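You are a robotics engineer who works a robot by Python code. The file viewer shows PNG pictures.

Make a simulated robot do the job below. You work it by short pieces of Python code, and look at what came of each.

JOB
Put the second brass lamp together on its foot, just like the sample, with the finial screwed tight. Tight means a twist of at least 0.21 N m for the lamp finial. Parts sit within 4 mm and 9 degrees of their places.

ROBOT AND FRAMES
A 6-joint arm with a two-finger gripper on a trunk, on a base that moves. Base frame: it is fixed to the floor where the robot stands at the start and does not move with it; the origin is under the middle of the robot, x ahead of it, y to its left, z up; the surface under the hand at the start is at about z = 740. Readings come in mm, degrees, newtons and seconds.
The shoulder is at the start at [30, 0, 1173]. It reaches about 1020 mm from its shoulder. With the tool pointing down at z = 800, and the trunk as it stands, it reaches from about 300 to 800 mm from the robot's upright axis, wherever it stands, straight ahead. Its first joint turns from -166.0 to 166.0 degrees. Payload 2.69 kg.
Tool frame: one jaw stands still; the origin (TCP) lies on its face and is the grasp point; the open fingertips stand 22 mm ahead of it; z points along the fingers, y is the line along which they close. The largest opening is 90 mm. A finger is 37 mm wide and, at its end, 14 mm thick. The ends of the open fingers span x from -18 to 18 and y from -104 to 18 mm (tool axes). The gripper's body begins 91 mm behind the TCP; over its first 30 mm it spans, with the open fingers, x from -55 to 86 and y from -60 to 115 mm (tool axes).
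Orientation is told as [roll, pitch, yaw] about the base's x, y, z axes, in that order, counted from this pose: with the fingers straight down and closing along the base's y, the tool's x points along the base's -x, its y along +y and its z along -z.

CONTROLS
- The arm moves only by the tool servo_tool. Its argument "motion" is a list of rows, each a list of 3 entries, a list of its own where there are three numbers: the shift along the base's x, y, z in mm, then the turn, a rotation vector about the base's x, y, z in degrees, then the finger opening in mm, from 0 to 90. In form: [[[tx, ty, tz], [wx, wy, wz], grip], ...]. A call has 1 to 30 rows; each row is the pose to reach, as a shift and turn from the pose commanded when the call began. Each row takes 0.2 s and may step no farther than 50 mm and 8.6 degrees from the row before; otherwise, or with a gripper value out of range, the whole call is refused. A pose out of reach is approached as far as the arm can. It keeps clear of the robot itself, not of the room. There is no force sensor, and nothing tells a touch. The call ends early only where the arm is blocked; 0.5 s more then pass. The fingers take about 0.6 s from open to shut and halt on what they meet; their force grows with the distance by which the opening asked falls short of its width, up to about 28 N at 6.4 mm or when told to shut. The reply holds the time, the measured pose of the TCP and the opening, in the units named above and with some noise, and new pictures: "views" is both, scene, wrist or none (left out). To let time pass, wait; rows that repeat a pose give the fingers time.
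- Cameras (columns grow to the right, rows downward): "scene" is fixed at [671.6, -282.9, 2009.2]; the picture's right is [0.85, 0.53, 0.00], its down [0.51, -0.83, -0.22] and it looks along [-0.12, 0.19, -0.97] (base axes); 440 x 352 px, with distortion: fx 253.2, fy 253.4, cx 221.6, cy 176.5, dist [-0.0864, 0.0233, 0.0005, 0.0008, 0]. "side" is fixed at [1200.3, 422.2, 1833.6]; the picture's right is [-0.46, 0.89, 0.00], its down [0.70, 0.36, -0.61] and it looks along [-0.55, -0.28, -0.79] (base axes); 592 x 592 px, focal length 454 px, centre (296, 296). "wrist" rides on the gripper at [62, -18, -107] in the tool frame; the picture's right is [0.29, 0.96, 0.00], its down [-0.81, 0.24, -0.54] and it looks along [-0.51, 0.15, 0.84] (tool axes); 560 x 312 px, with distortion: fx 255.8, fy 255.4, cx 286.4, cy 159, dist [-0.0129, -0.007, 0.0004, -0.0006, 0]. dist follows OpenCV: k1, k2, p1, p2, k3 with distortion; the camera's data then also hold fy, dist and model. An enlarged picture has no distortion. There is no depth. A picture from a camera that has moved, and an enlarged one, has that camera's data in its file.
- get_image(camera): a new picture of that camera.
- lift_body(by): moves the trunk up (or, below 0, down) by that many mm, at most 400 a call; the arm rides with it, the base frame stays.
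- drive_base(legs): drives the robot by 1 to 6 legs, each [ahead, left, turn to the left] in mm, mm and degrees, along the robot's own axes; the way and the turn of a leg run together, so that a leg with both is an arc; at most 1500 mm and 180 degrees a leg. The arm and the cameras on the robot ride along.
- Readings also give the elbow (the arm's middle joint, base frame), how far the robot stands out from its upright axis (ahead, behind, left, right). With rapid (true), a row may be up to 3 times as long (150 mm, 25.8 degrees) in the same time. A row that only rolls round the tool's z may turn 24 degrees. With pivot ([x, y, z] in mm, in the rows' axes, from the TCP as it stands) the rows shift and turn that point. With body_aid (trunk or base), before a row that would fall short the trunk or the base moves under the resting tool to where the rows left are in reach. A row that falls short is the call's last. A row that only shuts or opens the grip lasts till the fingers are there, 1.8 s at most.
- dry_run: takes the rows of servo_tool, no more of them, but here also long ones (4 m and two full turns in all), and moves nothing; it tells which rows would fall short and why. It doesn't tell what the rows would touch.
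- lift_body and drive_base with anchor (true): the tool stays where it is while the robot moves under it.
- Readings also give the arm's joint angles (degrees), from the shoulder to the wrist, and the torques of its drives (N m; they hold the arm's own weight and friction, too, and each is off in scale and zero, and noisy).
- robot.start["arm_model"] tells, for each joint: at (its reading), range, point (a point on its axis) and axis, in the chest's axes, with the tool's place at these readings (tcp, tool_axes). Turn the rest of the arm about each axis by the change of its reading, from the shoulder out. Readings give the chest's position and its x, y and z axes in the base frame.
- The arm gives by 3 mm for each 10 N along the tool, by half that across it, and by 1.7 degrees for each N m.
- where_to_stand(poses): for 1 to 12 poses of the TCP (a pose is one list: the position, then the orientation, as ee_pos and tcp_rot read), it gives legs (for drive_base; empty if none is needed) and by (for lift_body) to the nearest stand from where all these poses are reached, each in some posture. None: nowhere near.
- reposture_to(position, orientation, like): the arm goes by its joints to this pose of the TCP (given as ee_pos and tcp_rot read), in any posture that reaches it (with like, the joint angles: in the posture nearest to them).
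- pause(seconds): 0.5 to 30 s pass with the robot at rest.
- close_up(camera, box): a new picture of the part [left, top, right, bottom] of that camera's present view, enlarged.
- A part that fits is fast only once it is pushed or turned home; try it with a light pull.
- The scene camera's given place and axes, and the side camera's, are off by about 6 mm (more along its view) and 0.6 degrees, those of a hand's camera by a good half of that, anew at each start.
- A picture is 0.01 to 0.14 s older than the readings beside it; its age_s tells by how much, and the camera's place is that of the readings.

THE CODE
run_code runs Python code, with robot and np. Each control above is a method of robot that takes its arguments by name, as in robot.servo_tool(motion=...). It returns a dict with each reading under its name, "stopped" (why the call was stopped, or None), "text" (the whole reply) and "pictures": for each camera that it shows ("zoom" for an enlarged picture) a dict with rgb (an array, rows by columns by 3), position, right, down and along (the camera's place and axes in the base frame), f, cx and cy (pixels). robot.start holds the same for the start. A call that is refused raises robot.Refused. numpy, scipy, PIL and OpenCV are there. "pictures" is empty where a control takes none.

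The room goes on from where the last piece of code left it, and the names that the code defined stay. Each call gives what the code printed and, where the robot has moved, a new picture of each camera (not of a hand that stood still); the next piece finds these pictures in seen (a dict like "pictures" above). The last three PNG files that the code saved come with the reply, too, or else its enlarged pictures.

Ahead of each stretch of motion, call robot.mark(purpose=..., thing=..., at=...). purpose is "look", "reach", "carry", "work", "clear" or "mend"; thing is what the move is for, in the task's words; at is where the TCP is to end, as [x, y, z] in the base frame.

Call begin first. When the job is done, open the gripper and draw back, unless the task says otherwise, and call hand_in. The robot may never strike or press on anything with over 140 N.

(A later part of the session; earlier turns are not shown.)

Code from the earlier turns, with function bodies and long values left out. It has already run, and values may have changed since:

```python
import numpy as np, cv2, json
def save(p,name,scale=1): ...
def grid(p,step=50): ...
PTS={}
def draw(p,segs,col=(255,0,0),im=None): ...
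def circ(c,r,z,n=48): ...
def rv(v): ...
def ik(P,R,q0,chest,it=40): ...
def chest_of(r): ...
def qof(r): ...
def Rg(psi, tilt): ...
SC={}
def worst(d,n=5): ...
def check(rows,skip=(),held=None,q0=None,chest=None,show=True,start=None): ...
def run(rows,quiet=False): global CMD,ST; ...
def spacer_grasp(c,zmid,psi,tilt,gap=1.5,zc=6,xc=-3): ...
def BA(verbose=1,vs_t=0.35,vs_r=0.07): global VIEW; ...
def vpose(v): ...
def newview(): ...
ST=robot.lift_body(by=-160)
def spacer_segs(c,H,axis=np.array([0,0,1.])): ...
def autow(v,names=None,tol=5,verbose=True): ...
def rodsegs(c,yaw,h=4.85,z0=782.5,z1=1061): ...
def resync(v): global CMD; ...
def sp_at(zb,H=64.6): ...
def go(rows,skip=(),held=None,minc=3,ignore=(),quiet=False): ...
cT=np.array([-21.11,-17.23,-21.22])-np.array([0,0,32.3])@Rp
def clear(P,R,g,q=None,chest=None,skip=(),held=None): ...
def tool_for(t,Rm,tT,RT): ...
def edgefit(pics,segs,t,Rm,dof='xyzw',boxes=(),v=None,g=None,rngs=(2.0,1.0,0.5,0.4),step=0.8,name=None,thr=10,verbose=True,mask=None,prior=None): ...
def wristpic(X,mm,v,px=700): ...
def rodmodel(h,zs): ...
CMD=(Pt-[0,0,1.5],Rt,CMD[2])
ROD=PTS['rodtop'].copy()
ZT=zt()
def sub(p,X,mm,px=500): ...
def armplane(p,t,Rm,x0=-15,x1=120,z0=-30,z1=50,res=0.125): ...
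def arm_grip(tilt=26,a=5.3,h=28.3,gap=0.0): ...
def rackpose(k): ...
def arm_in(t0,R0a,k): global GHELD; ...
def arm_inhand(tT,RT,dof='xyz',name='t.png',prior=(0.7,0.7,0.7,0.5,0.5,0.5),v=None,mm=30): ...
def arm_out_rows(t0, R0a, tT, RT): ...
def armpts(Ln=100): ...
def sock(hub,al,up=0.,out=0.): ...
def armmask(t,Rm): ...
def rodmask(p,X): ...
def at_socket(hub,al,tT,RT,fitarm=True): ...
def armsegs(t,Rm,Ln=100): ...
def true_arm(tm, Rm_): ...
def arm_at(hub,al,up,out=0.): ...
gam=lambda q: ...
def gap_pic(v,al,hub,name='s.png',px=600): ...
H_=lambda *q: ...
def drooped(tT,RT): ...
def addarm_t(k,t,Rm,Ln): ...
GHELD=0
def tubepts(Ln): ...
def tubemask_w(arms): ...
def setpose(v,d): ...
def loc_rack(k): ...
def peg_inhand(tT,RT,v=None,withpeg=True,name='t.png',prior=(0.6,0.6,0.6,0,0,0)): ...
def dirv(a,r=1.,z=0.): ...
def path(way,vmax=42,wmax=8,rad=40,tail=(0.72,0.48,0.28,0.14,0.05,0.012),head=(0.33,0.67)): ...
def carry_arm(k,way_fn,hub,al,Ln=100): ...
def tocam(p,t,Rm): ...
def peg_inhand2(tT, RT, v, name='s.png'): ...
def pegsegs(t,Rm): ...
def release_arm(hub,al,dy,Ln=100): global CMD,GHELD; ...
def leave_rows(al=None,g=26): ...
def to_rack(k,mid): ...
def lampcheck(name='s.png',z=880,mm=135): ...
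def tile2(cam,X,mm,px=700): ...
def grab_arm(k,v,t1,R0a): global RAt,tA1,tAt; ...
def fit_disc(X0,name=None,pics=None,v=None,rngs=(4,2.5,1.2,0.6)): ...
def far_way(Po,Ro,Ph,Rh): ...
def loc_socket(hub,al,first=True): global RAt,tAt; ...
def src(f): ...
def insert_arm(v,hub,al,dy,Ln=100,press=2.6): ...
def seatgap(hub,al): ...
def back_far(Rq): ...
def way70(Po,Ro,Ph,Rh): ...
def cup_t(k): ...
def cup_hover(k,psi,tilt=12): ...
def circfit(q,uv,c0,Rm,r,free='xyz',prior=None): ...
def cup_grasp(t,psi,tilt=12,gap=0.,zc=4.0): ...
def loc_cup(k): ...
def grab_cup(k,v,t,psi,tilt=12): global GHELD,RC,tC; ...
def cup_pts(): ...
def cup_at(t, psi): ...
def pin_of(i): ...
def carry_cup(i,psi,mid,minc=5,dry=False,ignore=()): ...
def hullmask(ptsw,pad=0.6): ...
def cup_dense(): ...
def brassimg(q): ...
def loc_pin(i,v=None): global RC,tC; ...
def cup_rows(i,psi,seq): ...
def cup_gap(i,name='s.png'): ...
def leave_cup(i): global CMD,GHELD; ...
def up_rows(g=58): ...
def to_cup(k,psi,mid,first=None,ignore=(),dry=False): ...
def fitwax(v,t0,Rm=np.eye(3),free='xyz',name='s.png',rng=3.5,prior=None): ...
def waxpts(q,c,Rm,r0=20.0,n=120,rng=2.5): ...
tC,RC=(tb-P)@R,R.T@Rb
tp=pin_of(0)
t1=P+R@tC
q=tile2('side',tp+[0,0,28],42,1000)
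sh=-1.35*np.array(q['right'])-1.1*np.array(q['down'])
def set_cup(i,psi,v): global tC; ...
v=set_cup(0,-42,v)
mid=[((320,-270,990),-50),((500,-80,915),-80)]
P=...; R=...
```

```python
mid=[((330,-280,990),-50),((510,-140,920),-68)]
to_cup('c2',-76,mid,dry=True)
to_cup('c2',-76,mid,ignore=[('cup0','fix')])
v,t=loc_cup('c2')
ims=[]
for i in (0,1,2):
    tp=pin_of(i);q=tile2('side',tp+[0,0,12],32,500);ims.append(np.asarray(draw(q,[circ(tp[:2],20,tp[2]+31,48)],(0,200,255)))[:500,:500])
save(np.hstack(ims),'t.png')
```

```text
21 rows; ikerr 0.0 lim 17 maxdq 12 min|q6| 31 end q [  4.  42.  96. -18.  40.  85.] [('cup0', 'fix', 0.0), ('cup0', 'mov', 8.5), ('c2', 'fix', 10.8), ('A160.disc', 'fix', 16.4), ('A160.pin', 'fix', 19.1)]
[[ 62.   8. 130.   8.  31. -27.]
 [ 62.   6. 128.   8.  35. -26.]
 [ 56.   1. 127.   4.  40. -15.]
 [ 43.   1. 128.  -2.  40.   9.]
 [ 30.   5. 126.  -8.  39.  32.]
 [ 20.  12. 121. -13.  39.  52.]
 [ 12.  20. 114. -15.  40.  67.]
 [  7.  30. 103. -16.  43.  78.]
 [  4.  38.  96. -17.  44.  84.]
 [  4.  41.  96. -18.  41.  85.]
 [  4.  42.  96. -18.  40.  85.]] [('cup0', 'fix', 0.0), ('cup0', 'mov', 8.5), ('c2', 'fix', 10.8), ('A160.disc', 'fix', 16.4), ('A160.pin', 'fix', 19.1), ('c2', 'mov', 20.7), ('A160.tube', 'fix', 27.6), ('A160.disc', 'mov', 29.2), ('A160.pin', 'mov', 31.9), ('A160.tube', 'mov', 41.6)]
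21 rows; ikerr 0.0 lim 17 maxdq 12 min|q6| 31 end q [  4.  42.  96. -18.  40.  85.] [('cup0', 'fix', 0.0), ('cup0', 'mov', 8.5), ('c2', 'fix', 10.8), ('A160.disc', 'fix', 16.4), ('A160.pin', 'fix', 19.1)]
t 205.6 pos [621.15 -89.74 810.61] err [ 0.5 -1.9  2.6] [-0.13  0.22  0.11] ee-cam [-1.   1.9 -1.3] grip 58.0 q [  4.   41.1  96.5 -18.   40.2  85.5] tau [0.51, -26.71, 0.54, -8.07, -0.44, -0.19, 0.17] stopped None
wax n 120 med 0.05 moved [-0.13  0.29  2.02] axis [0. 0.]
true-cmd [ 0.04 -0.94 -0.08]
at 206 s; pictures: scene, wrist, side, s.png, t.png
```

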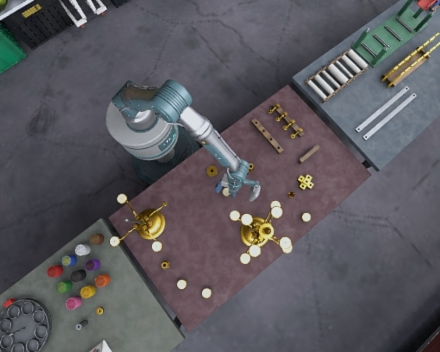

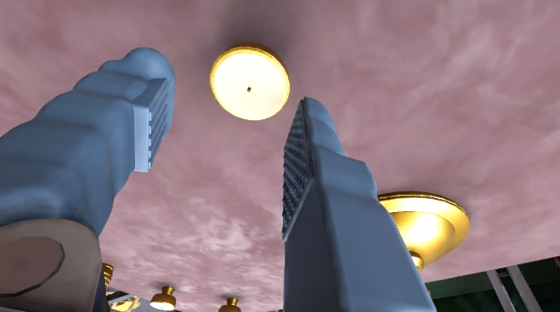

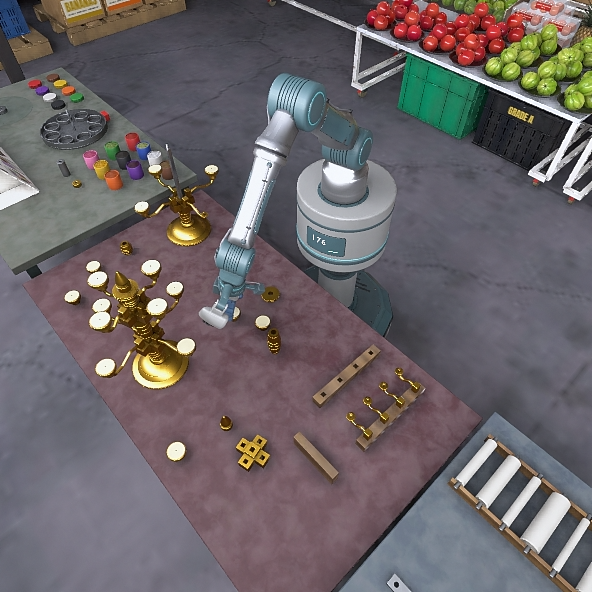

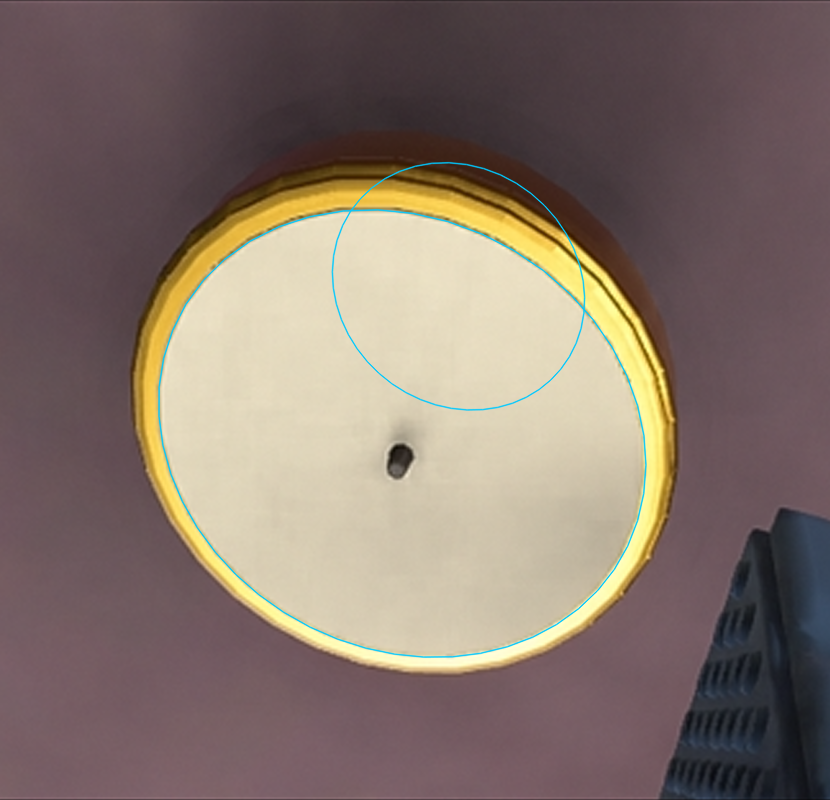

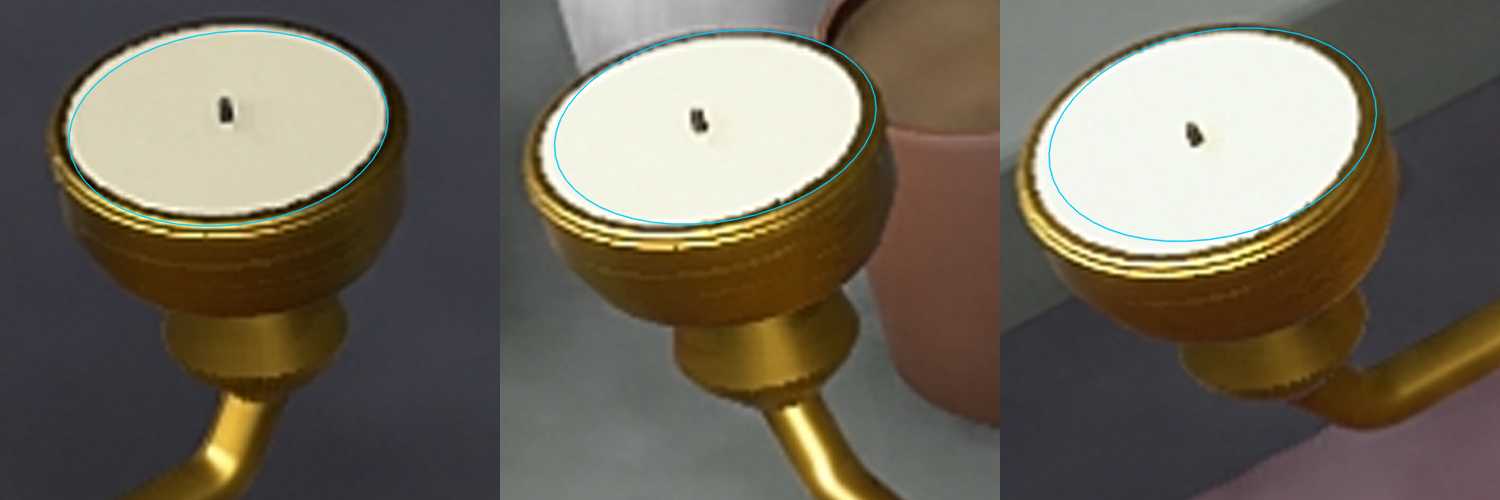

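```python
v=grab_cup('c2',v,t,-76)
assert 41<ST['gripper_width']<44
import shutil;shutil.copy('s.png','t.png')
mid=[((540,-170,945),-76)]
carry_cup(3,-76,mid,dry=True)
if np.degrees(np.arccos((CMD[1]@RC)[2,2]))<1:
    carry_cup(3,-76,mid);v=loc_pin(3)
```

```text
7 rows; ikerr 0.0 lim 50 maxdq 1 min|q6| 36 end q [  4.  45.  97. -20.  36.  87.] [('table', 'fix', 7.0), ('table', 'mov', 10.6), ('spB', 'cam', 42.7), ('c3', 'fix', 49.7), ('sample.L2', 'mount', 54.3)]
t 208.3 pos [619.18 -90.63 773.83] err [ 2.4 -2.2  1.8] [-0.19  0.16  0.14] ee-cam [-0.9  0.4 -0.5] grip 42.7 q [  4.   44.2  97.3 -20.   36.3  87.9] tau [1.68, -26.04, 0.55, -7.8, -0.44, -0.19, 0.12] stopped None
wax n 120 med 0.04 moved [ 2.72 -1.01  0.52] axis [0.72 0.54]
rim centre in tool [  1.15 -21.27   4.89]
16 rows; ikerr 0.1 lim 31 maxdq 5 min|q6| 36 end q [ 35.  15. 116. -11.  40.  49.] [('table', 'held', 8.2), ('A100_70.pin', 'held', 9.8), ('A100_70.disc', 'held', 15.6), ('table', 'fix', 16.2), ('table', 'mov', 20.1)]
[[  4.  44.  97. -20.  36.  88.]
 [  4.  42.  97. -18.  39.  86.]
 [  7.  34. 100. -17.  43.  81.]
 [ 12.  25. 105. -15.  46.  74.]
 [ 20.  19. 109. -14.  46.  65.]
 [ 29.  15. 113. -12.  44.  55.]
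 [ 35.  13. 115. -11.  43.  49.]
 [ 35.  14. 116. -11.  41.  49.]
 [ 35.  15. 116. -11.  40.  49.]] [('table', 'held', 8.2), ('A100_70.pin', 'held', 9.8), ('A100_70.disc', 'held', 15.6), ('table', 'fix', 16.2), ('table', 'mov', 20.1), ('A100_70.pin', 'fix', 24.9), ('A100_70.tube', 'held', 25.6), ('A100_70.disc', 'fix', 27.9), ('A100_70.pin', 'mov', 31.0), ('A100_70.disc', 'mov', 34.0)]
16 rows; ikerr 0.1 lim 31 maxdq 5 min|q6| 36 end q [ 35.  15. 116. -11.  40.  49.] [('table', 'held', 8.2), ('A100_70.pin', 'held', 9.8), ('A100_70.disc', 'held', 15.6), ('table', 'fix', 16.2), ('table', 'mov', 20.1)]
t 212.6 pos [ 413.71 -301.86  948.93] err [-1.1 -0.9  0.4] [ 0.07 -0.24 -0.09] ee-cam [-0.3  0.5 -2. ] grip 42.7 q [ 34.7  14.  116.9 -11.1  40.1  49.5] tau [1.18, -18.49, 0.61, -9.19, -0.31, -0.28, 0.08] stopped None
wax n 112 med 0.04 moved [0.27 0.36 0.02] axis [-0.72 -0.79]
edgefit [ 394.07 -305.14  895.71] [70.4  1.7 -0. ] moved [ 0.04 -0.11 -0.26] n [60] med 0.03 sd [0.19 0.55 1.34]
xy fit [-0.18  0.97  0.  ] xyz fit [-0.14  0.86 -0.26]
cup bottom - seat [-0.71 -1.12 18.4 ] true-cmd [-1.11 -1.58 -0.53]
at 213 s; pictures: scene, wrist, side, t.png, s.png
```

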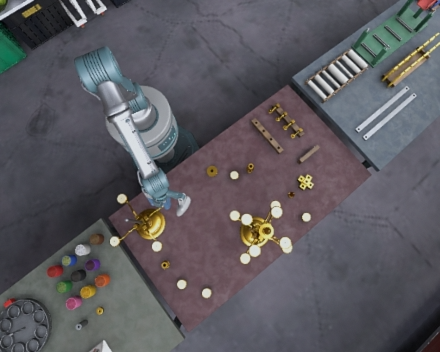

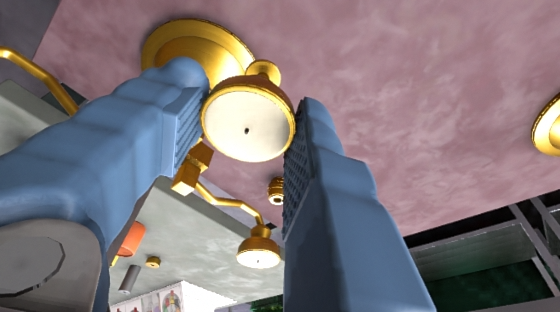

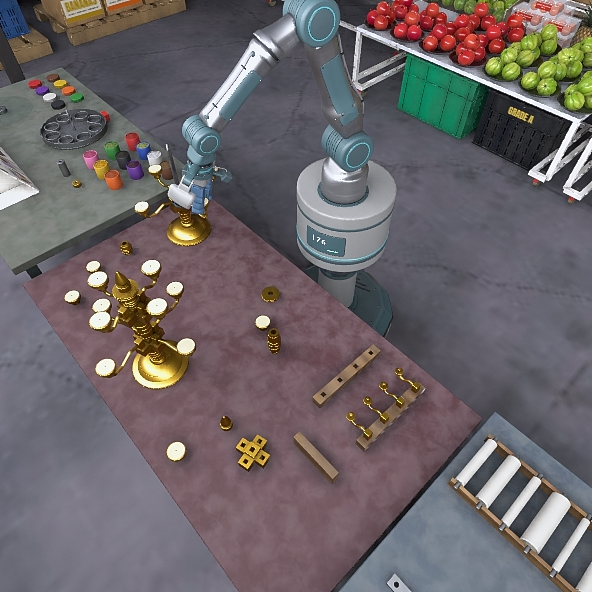

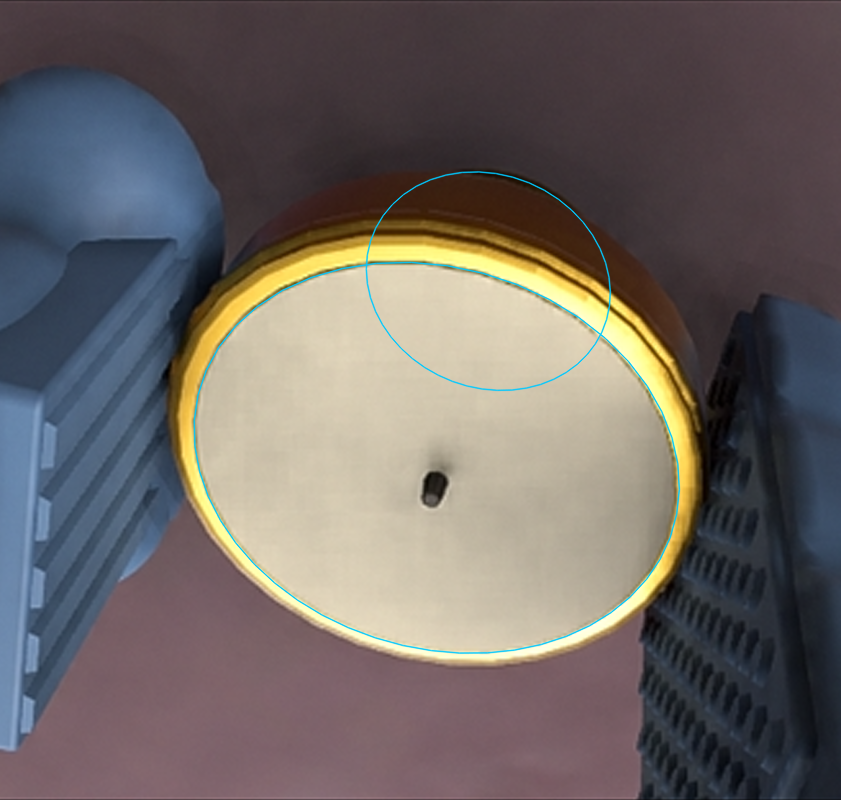

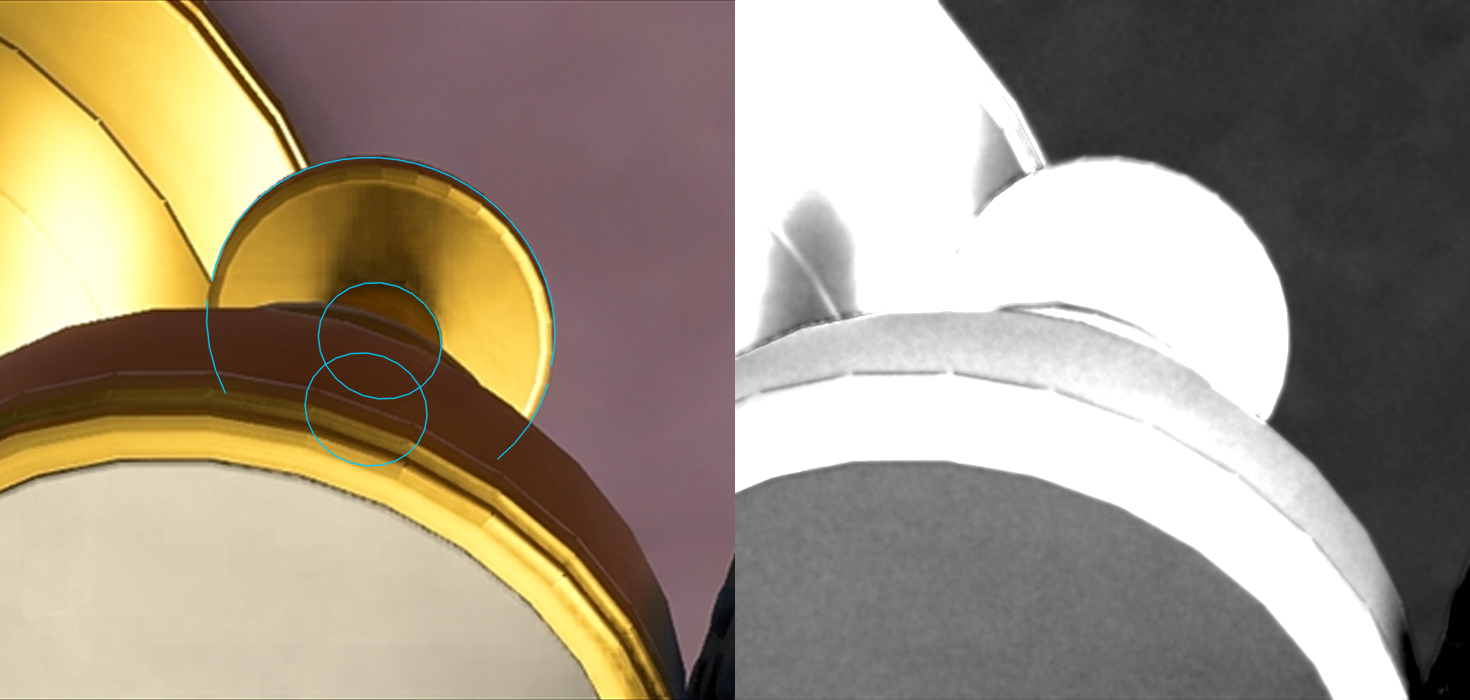

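```python
v=set_cup(3,-76,v)
for psi in (-60,-40,-20,0,20,40,60):
    P,R=spacer_grasp(PTS['spB'],ZT+50,psi,34,gap=1.5,zc=7,xc=-3);q_,e=ik(P,R,qof(ST),chest_of(ST))[:2]
    print(psi,np.round(q_),worst(clear(P,R,50,skip=['spB']),3))
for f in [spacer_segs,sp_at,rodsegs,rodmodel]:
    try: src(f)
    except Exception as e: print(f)
print(PTS['spB'],cT)
```

```text
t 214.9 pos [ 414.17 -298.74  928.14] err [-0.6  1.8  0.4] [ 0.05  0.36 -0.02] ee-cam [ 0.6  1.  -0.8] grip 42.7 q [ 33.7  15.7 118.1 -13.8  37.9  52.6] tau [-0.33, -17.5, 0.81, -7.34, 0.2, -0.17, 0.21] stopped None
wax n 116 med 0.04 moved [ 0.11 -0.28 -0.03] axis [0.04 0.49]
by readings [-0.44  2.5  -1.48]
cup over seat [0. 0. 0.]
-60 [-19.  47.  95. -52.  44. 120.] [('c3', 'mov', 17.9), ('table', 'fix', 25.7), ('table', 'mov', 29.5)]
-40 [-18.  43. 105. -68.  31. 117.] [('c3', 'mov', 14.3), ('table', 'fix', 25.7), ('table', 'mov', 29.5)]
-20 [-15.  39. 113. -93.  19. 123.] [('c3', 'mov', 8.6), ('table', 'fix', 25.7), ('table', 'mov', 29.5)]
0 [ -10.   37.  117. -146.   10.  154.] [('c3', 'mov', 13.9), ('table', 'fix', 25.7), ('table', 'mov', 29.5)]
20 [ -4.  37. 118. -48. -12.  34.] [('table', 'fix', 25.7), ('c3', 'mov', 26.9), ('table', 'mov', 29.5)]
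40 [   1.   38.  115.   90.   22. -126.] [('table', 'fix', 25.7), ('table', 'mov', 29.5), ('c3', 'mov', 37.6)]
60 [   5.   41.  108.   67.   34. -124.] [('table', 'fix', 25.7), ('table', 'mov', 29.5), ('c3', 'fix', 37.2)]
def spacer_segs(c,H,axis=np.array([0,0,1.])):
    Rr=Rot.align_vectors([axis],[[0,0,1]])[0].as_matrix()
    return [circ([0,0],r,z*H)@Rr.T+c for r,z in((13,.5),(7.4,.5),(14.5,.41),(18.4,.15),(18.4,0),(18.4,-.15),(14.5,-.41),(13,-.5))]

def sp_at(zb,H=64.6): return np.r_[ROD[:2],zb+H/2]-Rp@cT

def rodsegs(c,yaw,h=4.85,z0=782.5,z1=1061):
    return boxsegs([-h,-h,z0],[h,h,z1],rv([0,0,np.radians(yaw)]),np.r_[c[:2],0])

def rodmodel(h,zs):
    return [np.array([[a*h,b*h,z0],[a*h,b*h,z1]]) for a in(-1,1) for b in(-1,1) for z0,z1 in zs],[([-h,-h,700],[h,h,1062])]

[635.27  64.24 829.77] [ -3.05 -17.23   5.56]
at 215 s; pictures: scene, wrist, side, s.png
```

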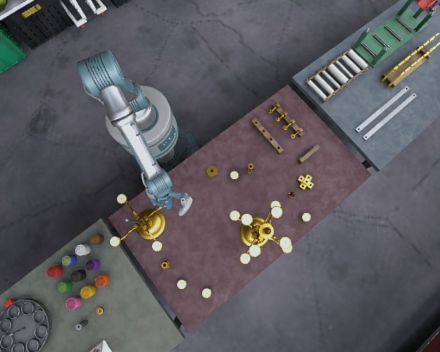

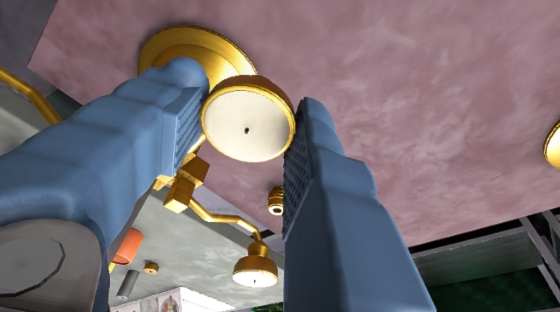

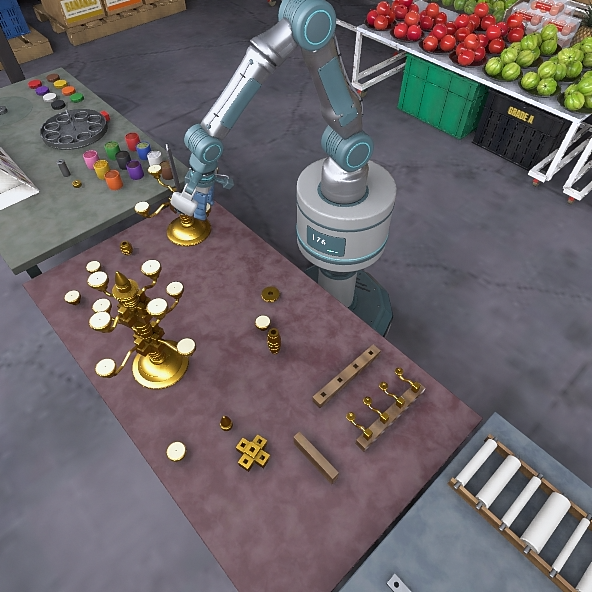

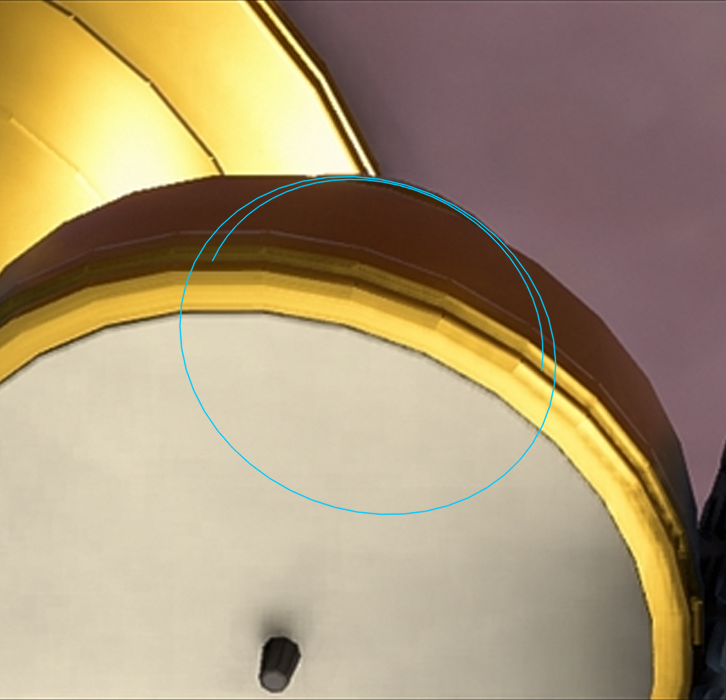

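```python
leave_cup(3)
Pq,Rq=spacer_grasp(PTS['spB'],ZT+48,-62,34,gap=1.5,zc=7,xc=-3)
Ph=Pq-50*Rq[:,2]+3*Rq[:,1]
rows=path(up_rows()+[(np.array([490,-150,985.]),Rg(-70,20),54),(Ph-55*Rq[:,2]+[0,0,20],Rq,52),(Ph,Rq,52)],rad=55,head=(0.15,0.45,0.75))
Q,D,e=check(rows);print(Q[::2].round(),worst(D,8))
for psi in (-110,-90,-70,-20,0):
    out=[]
    for zb in (1095,1000,884.4):
        P,R=spacer_grasp(ROD,zb+48,psi,34,gap=-1,zc=7,xc=-3);q_,e=ik(P,R,qof(ST),chest_of(ST))[:2];out.append(np.round(q_))
    print(psi,out,worst(clear(P,R,50,q_,chest_of(ST)),4))
```

```text
21 rows; ikerr 0.0 lim 29 maxdq 7 min|q6| 38 end q [-22.  43.  94. -47.  49. 118.] [('cup3', 'fix', 0.2), ('spB', 'fix', 5.3), ('cup3', 'mov', 8.4), ('spB', 'mov', 15.0), ('A100_70.disc', 'fix', 17.7)]
[[ 34.  16. 118. -14.  38.  52.]
 [ 34.  15. 115. -12.  41.  51.]
 [ 28.  11. 115. -14.  45.  55.]
 [ 16.  10. 117. -21.  44.  69.]
 [  5.  13. 116. -28.  45.  83.]
 [ -6.  18. 113. -34.  46.  96.]
 [-15.  25. 107. -39.  49. 106.]
 [-22.  33.  98. -42.  53. 112.]
 [-24.  40.  94. -45.  53. 116.]
 [-22.  43.  94. -47.  50. 117.]
 [-22.  43.  94. -47.  49. 118.]] [('cup3', 'fix', 0.2), ('spB', 'fix', 5.3), ('cup3', 'mov', 8.4), ('spB', 'mov', 15.0), ('A100_70.disc', 'fix', 17.7), ('A100_70.pin', 'fix', 20.0), ('A100_70.disc', 'mov', 29.7), ('A100_70.tube', 'fix', 30.8)]
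-110 [array([ 38.,  11.,  94., -35.,  67.,  83.]), array([ 38.,  15., 104., -40.,  56.,  93.]), array([ 38.,  23., 111., -49.,  45., 107.])] [('A100_-20.blk', 'fix', 9.6), ('rod', 'fix', 12.3), ('rod', 'palm', 13.9), ('A160.blk', 'mov', 15.0)]
-90 [array([ 41.,   5., 102., -32.,  54.,  64.]), array([ 41.,   9., 112., -39.,  42.,  75.]), array([ 41.,  18., 120., -56.,  31.,  96.])] [('rod', 'fix', 10.9), ('A100_70.blk', 'fix', 12.1), ('rod', 'palm', 12.5), ('A100_-20.blk', 'fix', 12.8)]
-70 [array([ 45.,   0., 107., -20.,  43.,  36.]), array([ 45.,   5., 117., -28.,  29.,  46.]), array([ 45.,  15., 125., -59.,  16.,  79.])] [('A100_70.blk', 'fix', 9.7), ('rod', 'fix', 10.3), ('rod', 'palm', 11.9), ('A160.blk', 'mov', 15.1)]
-20 [array([ 62.,   1., 107.,  29.,  50., -56.]), array([ 62.,   5., 117.,  38.,  38., -68.]), array([ 62.,  15., 125.,  60.,  25., -94.])] [('A100_70.blk', 'fix', 9.6), ('rod', 'fix', 12.3), ('rod', 'palm', 13.8), ('A100_-110.blk', 'mov', 14.9)]
0 [array([ 66.,   6., 101.,  35.,  63., -80.]), array([ 66.,  10., 111.,  41.,  52., -90.]), array([  66.,   19.,  119.,   53.,   40., -107.])] [('rod', 'fix', 10.9), ('A160.blk', 'fix', 12.2), ('rod', 'palm', 12.5), ('A100_70.blk', 'fix', 12.7)]
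at 216 s; pictures: scene, wrist, side
```

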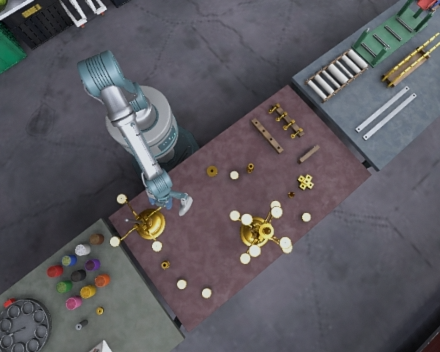

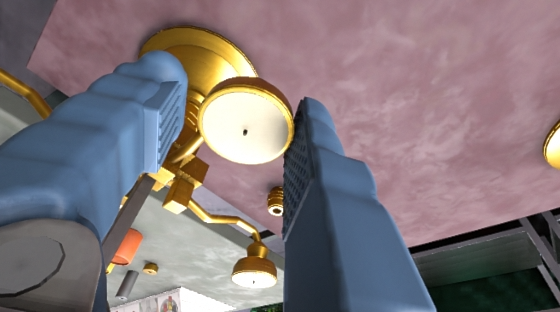

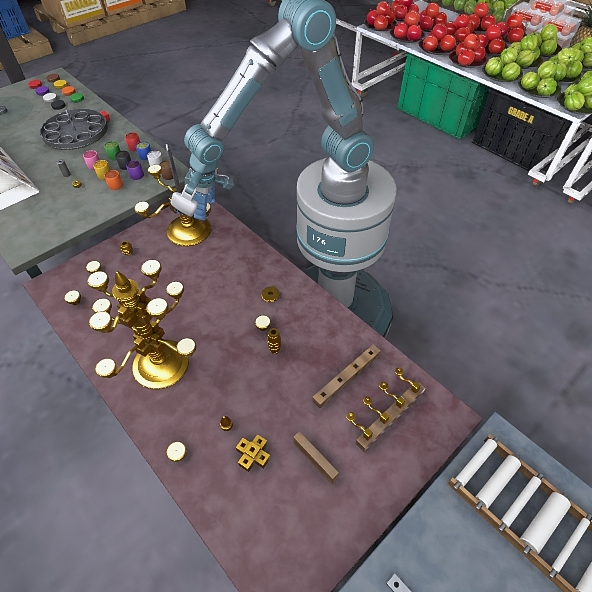

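```python
Ph=Pq-52*Rq[:,2]+7*Rq[:,1]
rows=path(up_rows()+[(np.array([490,-150,985.]),Rg(-70,20),58),(Ph-55*Rq[:,2]+[0,0,20],Rq,58),(Ph,Rq,58)],rad=55,head=(0.15,0.45,0.75))
robot.mark(purpose='reach',thing='tall spacer',at=[float(x) for x in Pq])
go(rows,ignore=[('cup3','fix')],minc=6)
v=newview();autow(v);BA(0);print(vpose(v)[0]-CMD[0])
c=np.r_[PTS['spB'][:2],ZT+45];q=wristpic(c+[0,0,5],55,v,950)
save(grid(draw(q,spacer_segs(c,90),(0,200,255))),'s.png');save(q['rgb'],'t.png')
```

```text
21 rows; ikerr 0.0 lim 29 maxdq 7 min|q6| 38 end q [-22.  44.  93. -47.  50. 117.] [('cup3', 'fix', 0.2), ('cup3', 'mov', 8.4), ('spB', 'fix', 9.4), ('A100_70.disc', 'fix', 17.7), ('spB', 'mov', 18.1)]
t 220.8 pos [641.15 110.96 832.53] err [-1.1  2.8 -2.5] [ 0.08  0.16 -0.12] ee-cam [-0.1  1.3  1.4] grip 57.6 q [-22.7  43.5  93.6 -46.6  49.9 118.1] tau [0.52, -27.43, 0.67, -8.48, -0.85, 0.1, 0.2] stopped None
[]
[-1.15  3.48 -1.82]
at 221 s; pictures: scene, wrist, side, s.png, t.png
```

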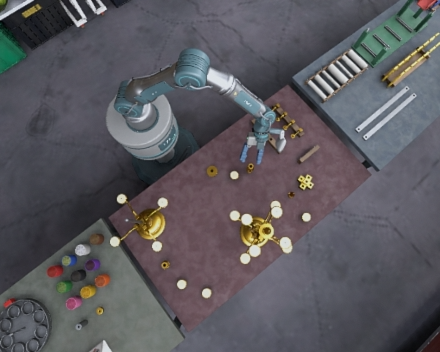

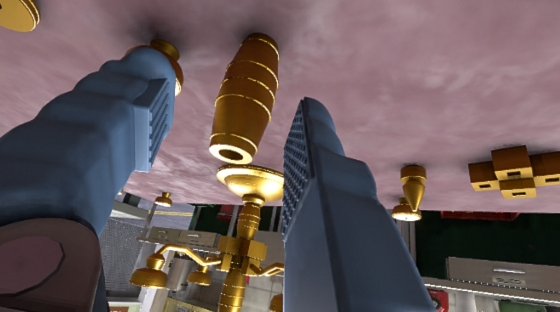

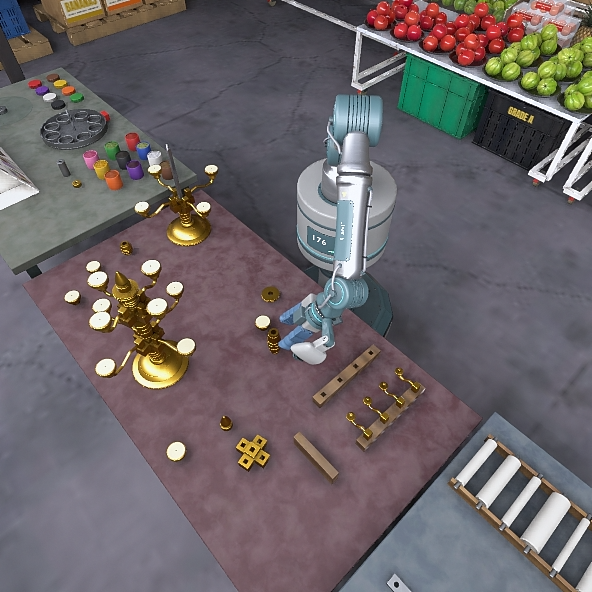

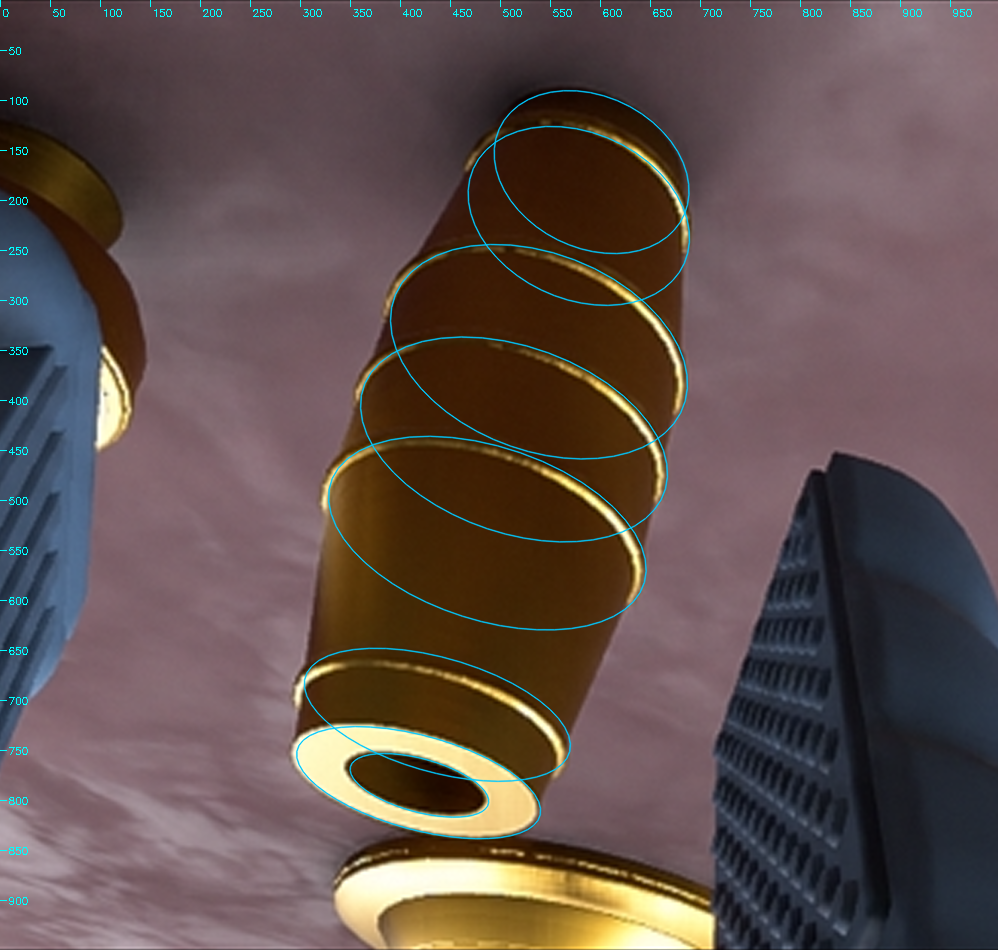

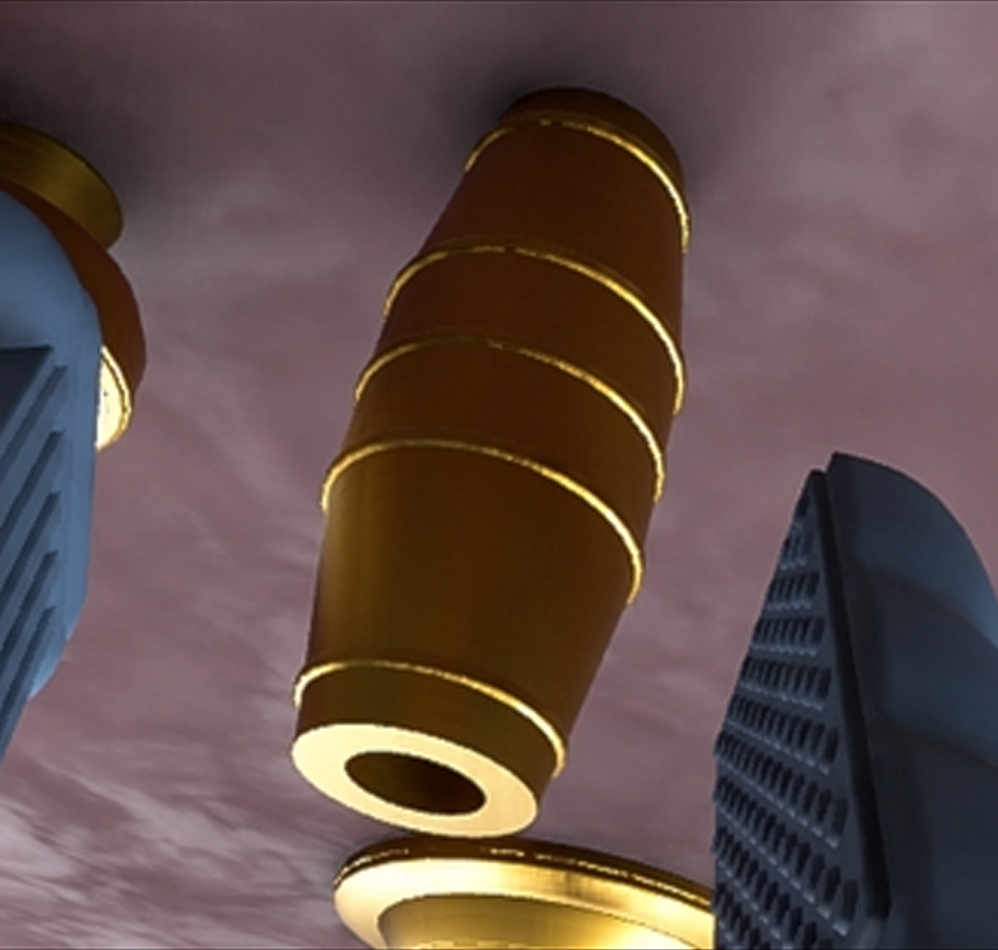

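```python
def rev_sil(cam,c,Rm,prof):
    o=(np.array(cam)-c)@Rm;rho=np.hypot(*o[:2]);a0=np.arctan2(o[1],o[0]);out=[]
    for (r0,z0),(r1,z1) in prof:
        k=(r1-r0)/(z1-z0);x=(r0+k*(o[2]-z0))/rho
        if abs(x)<1:
            for s in(-1,1):
                a=a0+s*np.arccos(x);out.append(np.array([[r*np.cos(a),r*np.sin(a),z] for r,z in((r0,z0),(r1,z1))]))
    return out
def sp_prof(H):
    f=lambda z: np.interp(abs(z)/H,[0,.15,.5],[17.9,17.9,13.0]);zs=[(-.40,-.17),(-.13,-.02),(.02,.13),(.17,.40)]
    return [((f(a*H),a*H),(f(b*H),b*H)) for a,b in zs]
def spfit(v,c,Rm,H,dof='xyz',name='s.png',prior=None,rngs=(3,1.5,0.8,0.5),extra=()):
    q=wristpic(c,H*0.5+14,v,950);cam=q['position']
    o=(np.array(cam)-c)@Rm;a=np.arctan2(o[1],o[0])+np.radians(np.linspace(-60,60,21))
    segs=[circ([0,0],13,H/2,48),circ([0,0],7.5,H/2,32),np.c_[13*np.cos(a),13*np.sin(a),np.full(21,-H/2)]]+rev_sil(cam,c,Rm,sp_prof(H))
    qg=dict(q,rgb=np.clip((np.asarray(q['rgb'])/255.)**0.7*255,0,255).astype(np.uint8))
    return edgefit([qg]+list(extra),segs,c,Rm,dof,(),v,rngs=rngs,step=0.7,thr=5,name=name,prior=prior)
HB=90.
cB,_=spfit(v,np.r_[PTS['spB'][:2],ZT+HB/2],np.eye(3),HB)
```

```text
edgefit [634.71  64.25 784.8 ] [0. 0. 0.] moved [-0.56  0.    0.  ] n [331] med 0.07 sd [0.06 0.13 0.09]
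at 221 s; pictures: s.png
```

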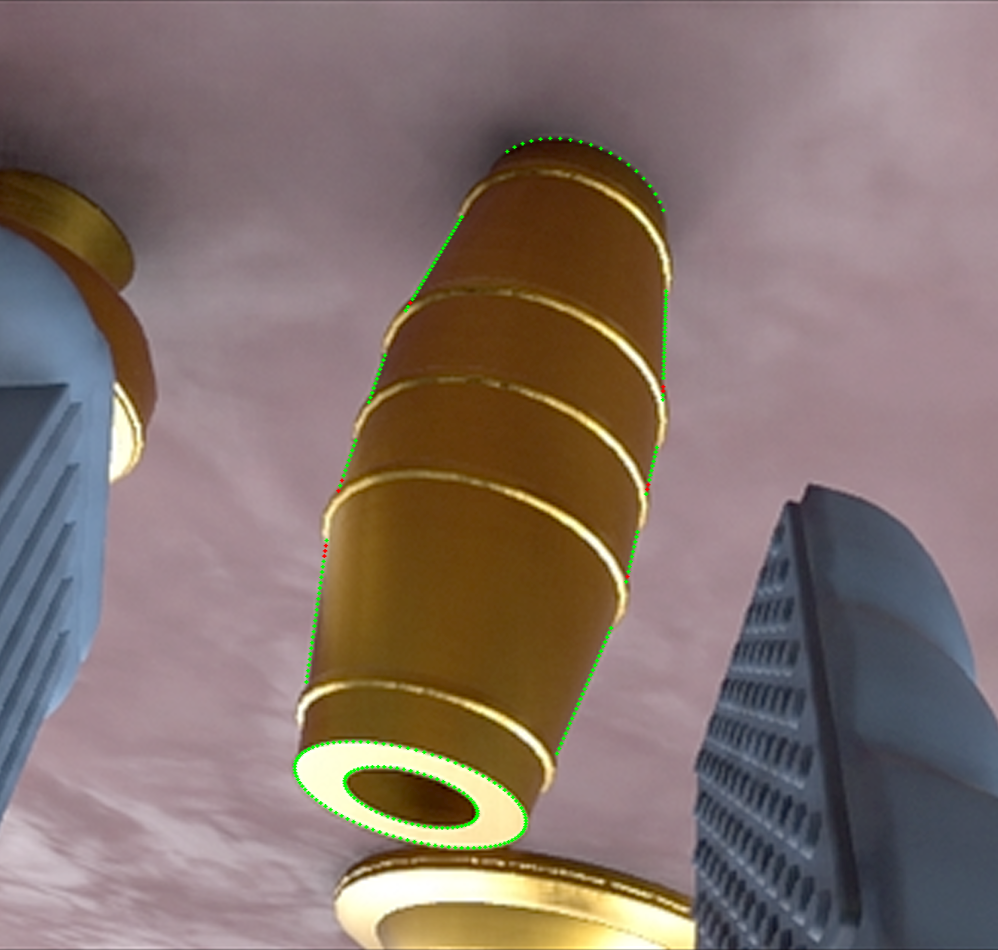

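```python
def grab_spacer(k,v,c,H,psi,tilt,up=3.,skip=(),ignore=()):
    global GHELD,cT,RS
    setpose(v,np.array([0,0,c[2]-ZT-H/2]));resync(v)
    Pq,Rq=spacer_grasp(c,ZT+H/2+up,psi,tilt,gap=0.2,zc=7,xc=-3);ez,ey=Rq[:,2],Rq[:,1];o=(CMD[0]-Pq)@Rq
    f=lambda a,y,g:(Pq+Rq@[o[0]*a*a,y,o[2]*a],Rq,g)
    rows=[f(.84,o[1]*.6+1.6,56),f(.56,4,53),f(.28,3,50),f(.09,1.8,47),f(.01,0.6,44),f(0,0,38),f(0,0,24)]
    GHELD=36.5;go(rows,skip=[k]+list(skip),minc=3,ignore=ignore);SC.pop(k)
    v=newview();c1,R1=spfit(v,np.r_[c[:2],ZT+H/2],np.eye(3),H,'xyzuv',prior=[2,2,2,1,1,0])
    setpose(v,np.array([0,0,c1[2]-ZT-H/2]));c1[2]=ZT+H/2;P,R=vpose(v);cT,RS=(c1-P)@R,R.T@R1;print('mid in tool',cT);resync(v);return v
v=grab_spacer('spB',v,cB,HB,-62,34)
```

```text
7 rows; ikerr 0.0 lim 51 maxdq 1 min|q6| 45 end q [-19.  47.  95. -51.  45. 121.] [('c3', 'mov', 20.6), ('table', 'fix', 23.7), ('table', 'mov', 26.1), ('c3', 'fix', 72.9), ('rackl', 'mount', 76.0)]
t 222.9 pos [650.25  77.93 793.28] err [ 2.2 -0.7  1.4] [-0.01  0.08  0.01] ee-cam [-0.5  0.6 -2.4] grip 34.4 q [-19.4  47.1  94.6 -51.1  45.3 120.7] tau [-0.01, -27.23, 0.61, -7.46, -0.5, -0.13, 0.12] stopped None
edgefit [637.41  65.02 784.97] [ 0.   -0.03 -0.02] moved [2.69 0.78 0.17] n [250] med 0.08 sd [0.1  0.16 0.08 0.15 0.1 ]
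mid in tool [ -0.8  -17.29   9.11]
at 223 s; pictures: scene, wrist, side, s.png
```

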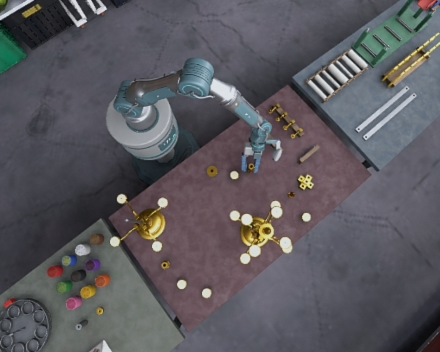

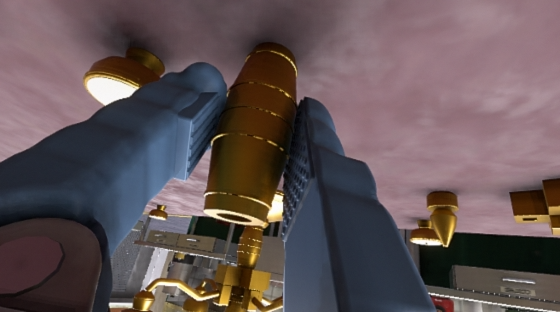

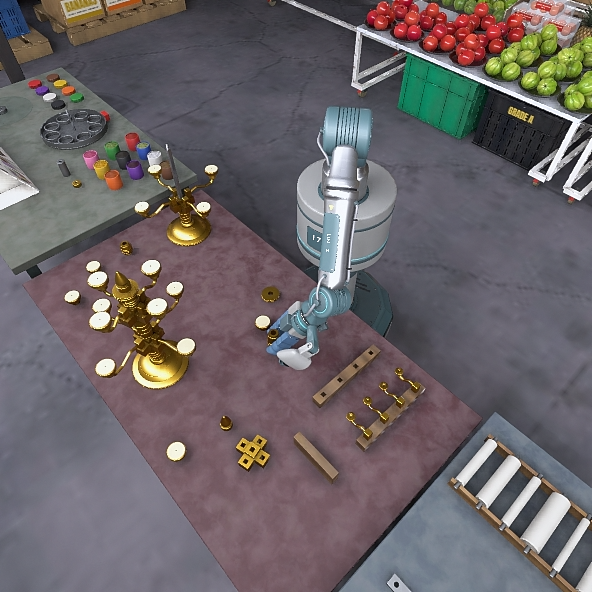

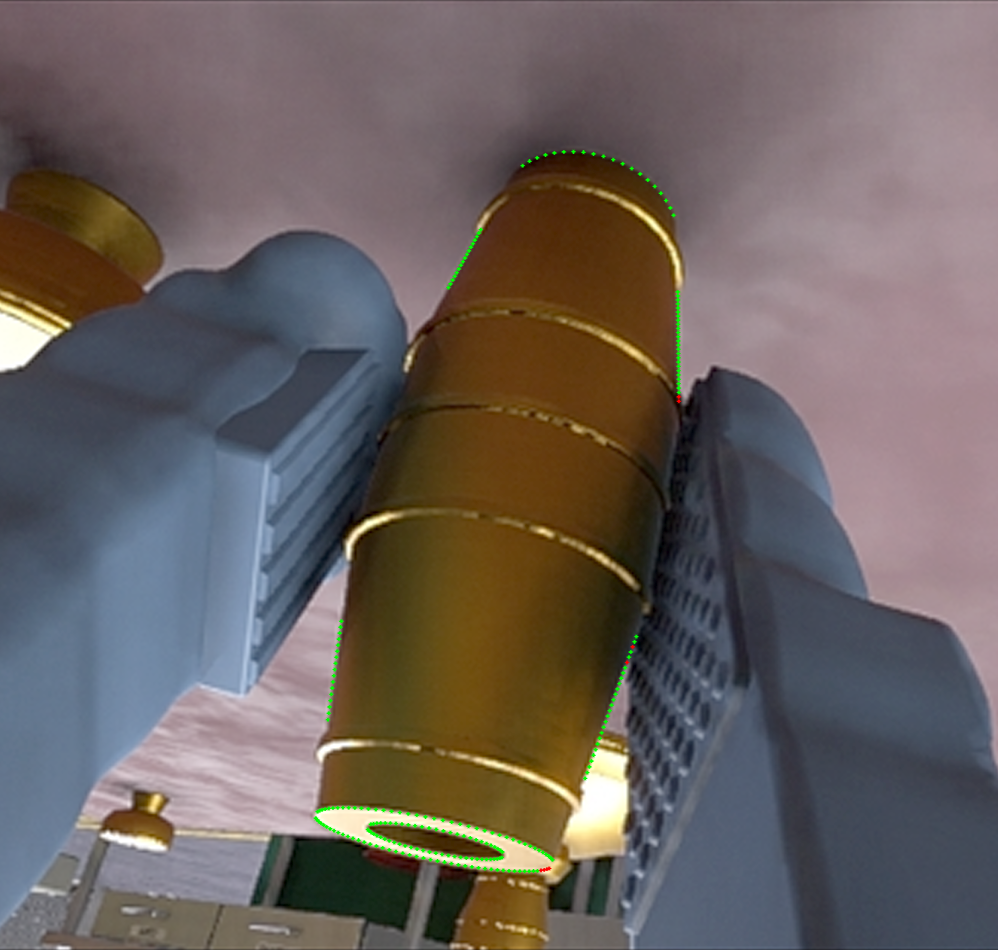

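```python
def sp_pose(xy,zb,H,psi,tilt=34):
    Rm=Rg(psi,tilt)@RS;Rm=rv(np.cross(Rm[:,2],[0,0,1]))@Rm
    return tool_for(np.r_[xy[:2],zb+H/2],Rm,cT,RS)
def sp_pts(H): return np.vstack([circ([0,0],r,z*H,16) for r,z in((13,-.5),(16,-.3),(18.4,-.15),(18.4,.15),(13,.5))])
Pc,Rc=CMD[:2];Ph,Rh=sp_pose(ROD,1079+17,HB,-20)
rows=path([(Pc,Rc,24),(Pc+[0,0,75],Rc,24),(np.array([540,-60,1040.]),Rg(-50,34),24),(np.array([420,-270,1160.]),Rg(-30,34),24),(Ph+[0,0,16],Rh,24),(Ph,Rh,24)],rad=70,head=(0.2,0.5,0.8))
held=sp_pts(HB)@RS.T+cT
Q,D,e=check(rows,held=held);print(Q[::2].round(),worst(D,8))
robot.mark(purpose='carry',thing='tall spacer',at=[float(x) for x in sp_pose(ROD,884.4,HB,-20)[0]])
go(rows,held=held,ignore=[('table','held')],minc=8)
v=newview();P,R=vpose(v)
c1,R1=spfit(v,P+R@cT,R@RS,HB,'xyzuv',prior=[2,2,2,2,2,0],name='t.png');print((c1-P)@R-cT,np.degrees(R1[:2,2]))
q=wristpic(ROD+[0,0,-15],45,v,950)
save(grid(draw(q,rodsegs(ROD,-20,z0=1000)+[circ(ROD[:2],4,1079,24)],(0,200,255))),'s.png')
```

```text
24 rows; ikerr 0.1 lim 26 maxdq 17 min|q6| 36 end q [ 62.   1. 106.  29.  50. -56.] [('table', 'held', 8.5), ('rod', 'held', 18.0), ('c3', 'mov', 31.1), ('table', 'fix', 32.0), ('table', 'mov', 34.5)]
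[[-19.  47.  95. -51.  45. 121.]
 [-19.  44.  94. -49.  47. 117.]
 [-18.  36.  98. -46.  49. 111.]
 [-14.  25. 107. -47.  46. 103.]
 [ -9.  13. 114. -45.  44.  92.]
 [ -1.   3. 118. -39.  41.  75.]
 [ 11.  -4. 121. -28.  37.  49.]
 [ 25.  -9. 119.  -9.  36.  16.]
 [ 40.  -9. 115.  10.  41. -17.]
 [ 54.  -4. 109.  23.  47. -43.]
 [ 61.   0. 105.  28.  52. -54.]
 [ 62.   1. 106.  29.  50. -56.]
 [ 62.   1. 106.  29.  50. -56.]] [('table', 'held', 8.5), ('rod', 'held', 18.0), ('c3', 'mov', 31.1), ('table', 'fix', 32.0), ('table', 'mov', 34.5), ('rod', 'fix', 42.5), ('c3', 'held', 44.5), ('rod', 'mov', 48.7)]
24 rows; ikerr 0.1 lim 26 maxdq 17 min|q6| 36 end q [ 62.   1. 106.  29.  50. -56.] [('table', 'held', 8.5), ('rod', 'held', 18.0), ('c3', 'mov', 31.1), ('table', 'fix', 32.0), ('table', 'mov', 34.5)]
t 228.8 pos [ 350.2  -408.01 1149.84] err [-1.6  0.9  1.7] [ 0.22 -0.23 -0.18] ee-cam [ 0.8 -0.4 -1.5] grip 34.4 q [ 61.9   0.  107.1  29.4  49.9 -56.1] tau [0.45, -15.8, 0.5, -13.58, 0.85, -1.04, 0.1] stopped None
edgefit [ 350.   -426.42 1141.78] [41.81 -0.36 -0.05] moved [-0.05 -0.03 -0.11] n [249] med 0.07 sd [0.15 0.06 0.06 0.08 0.13]
[ 0.09 -0.04  0.07] [-0.3 -0.2]
at 229 s; pictures: scene, wrist, side, t.png, s.png
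```

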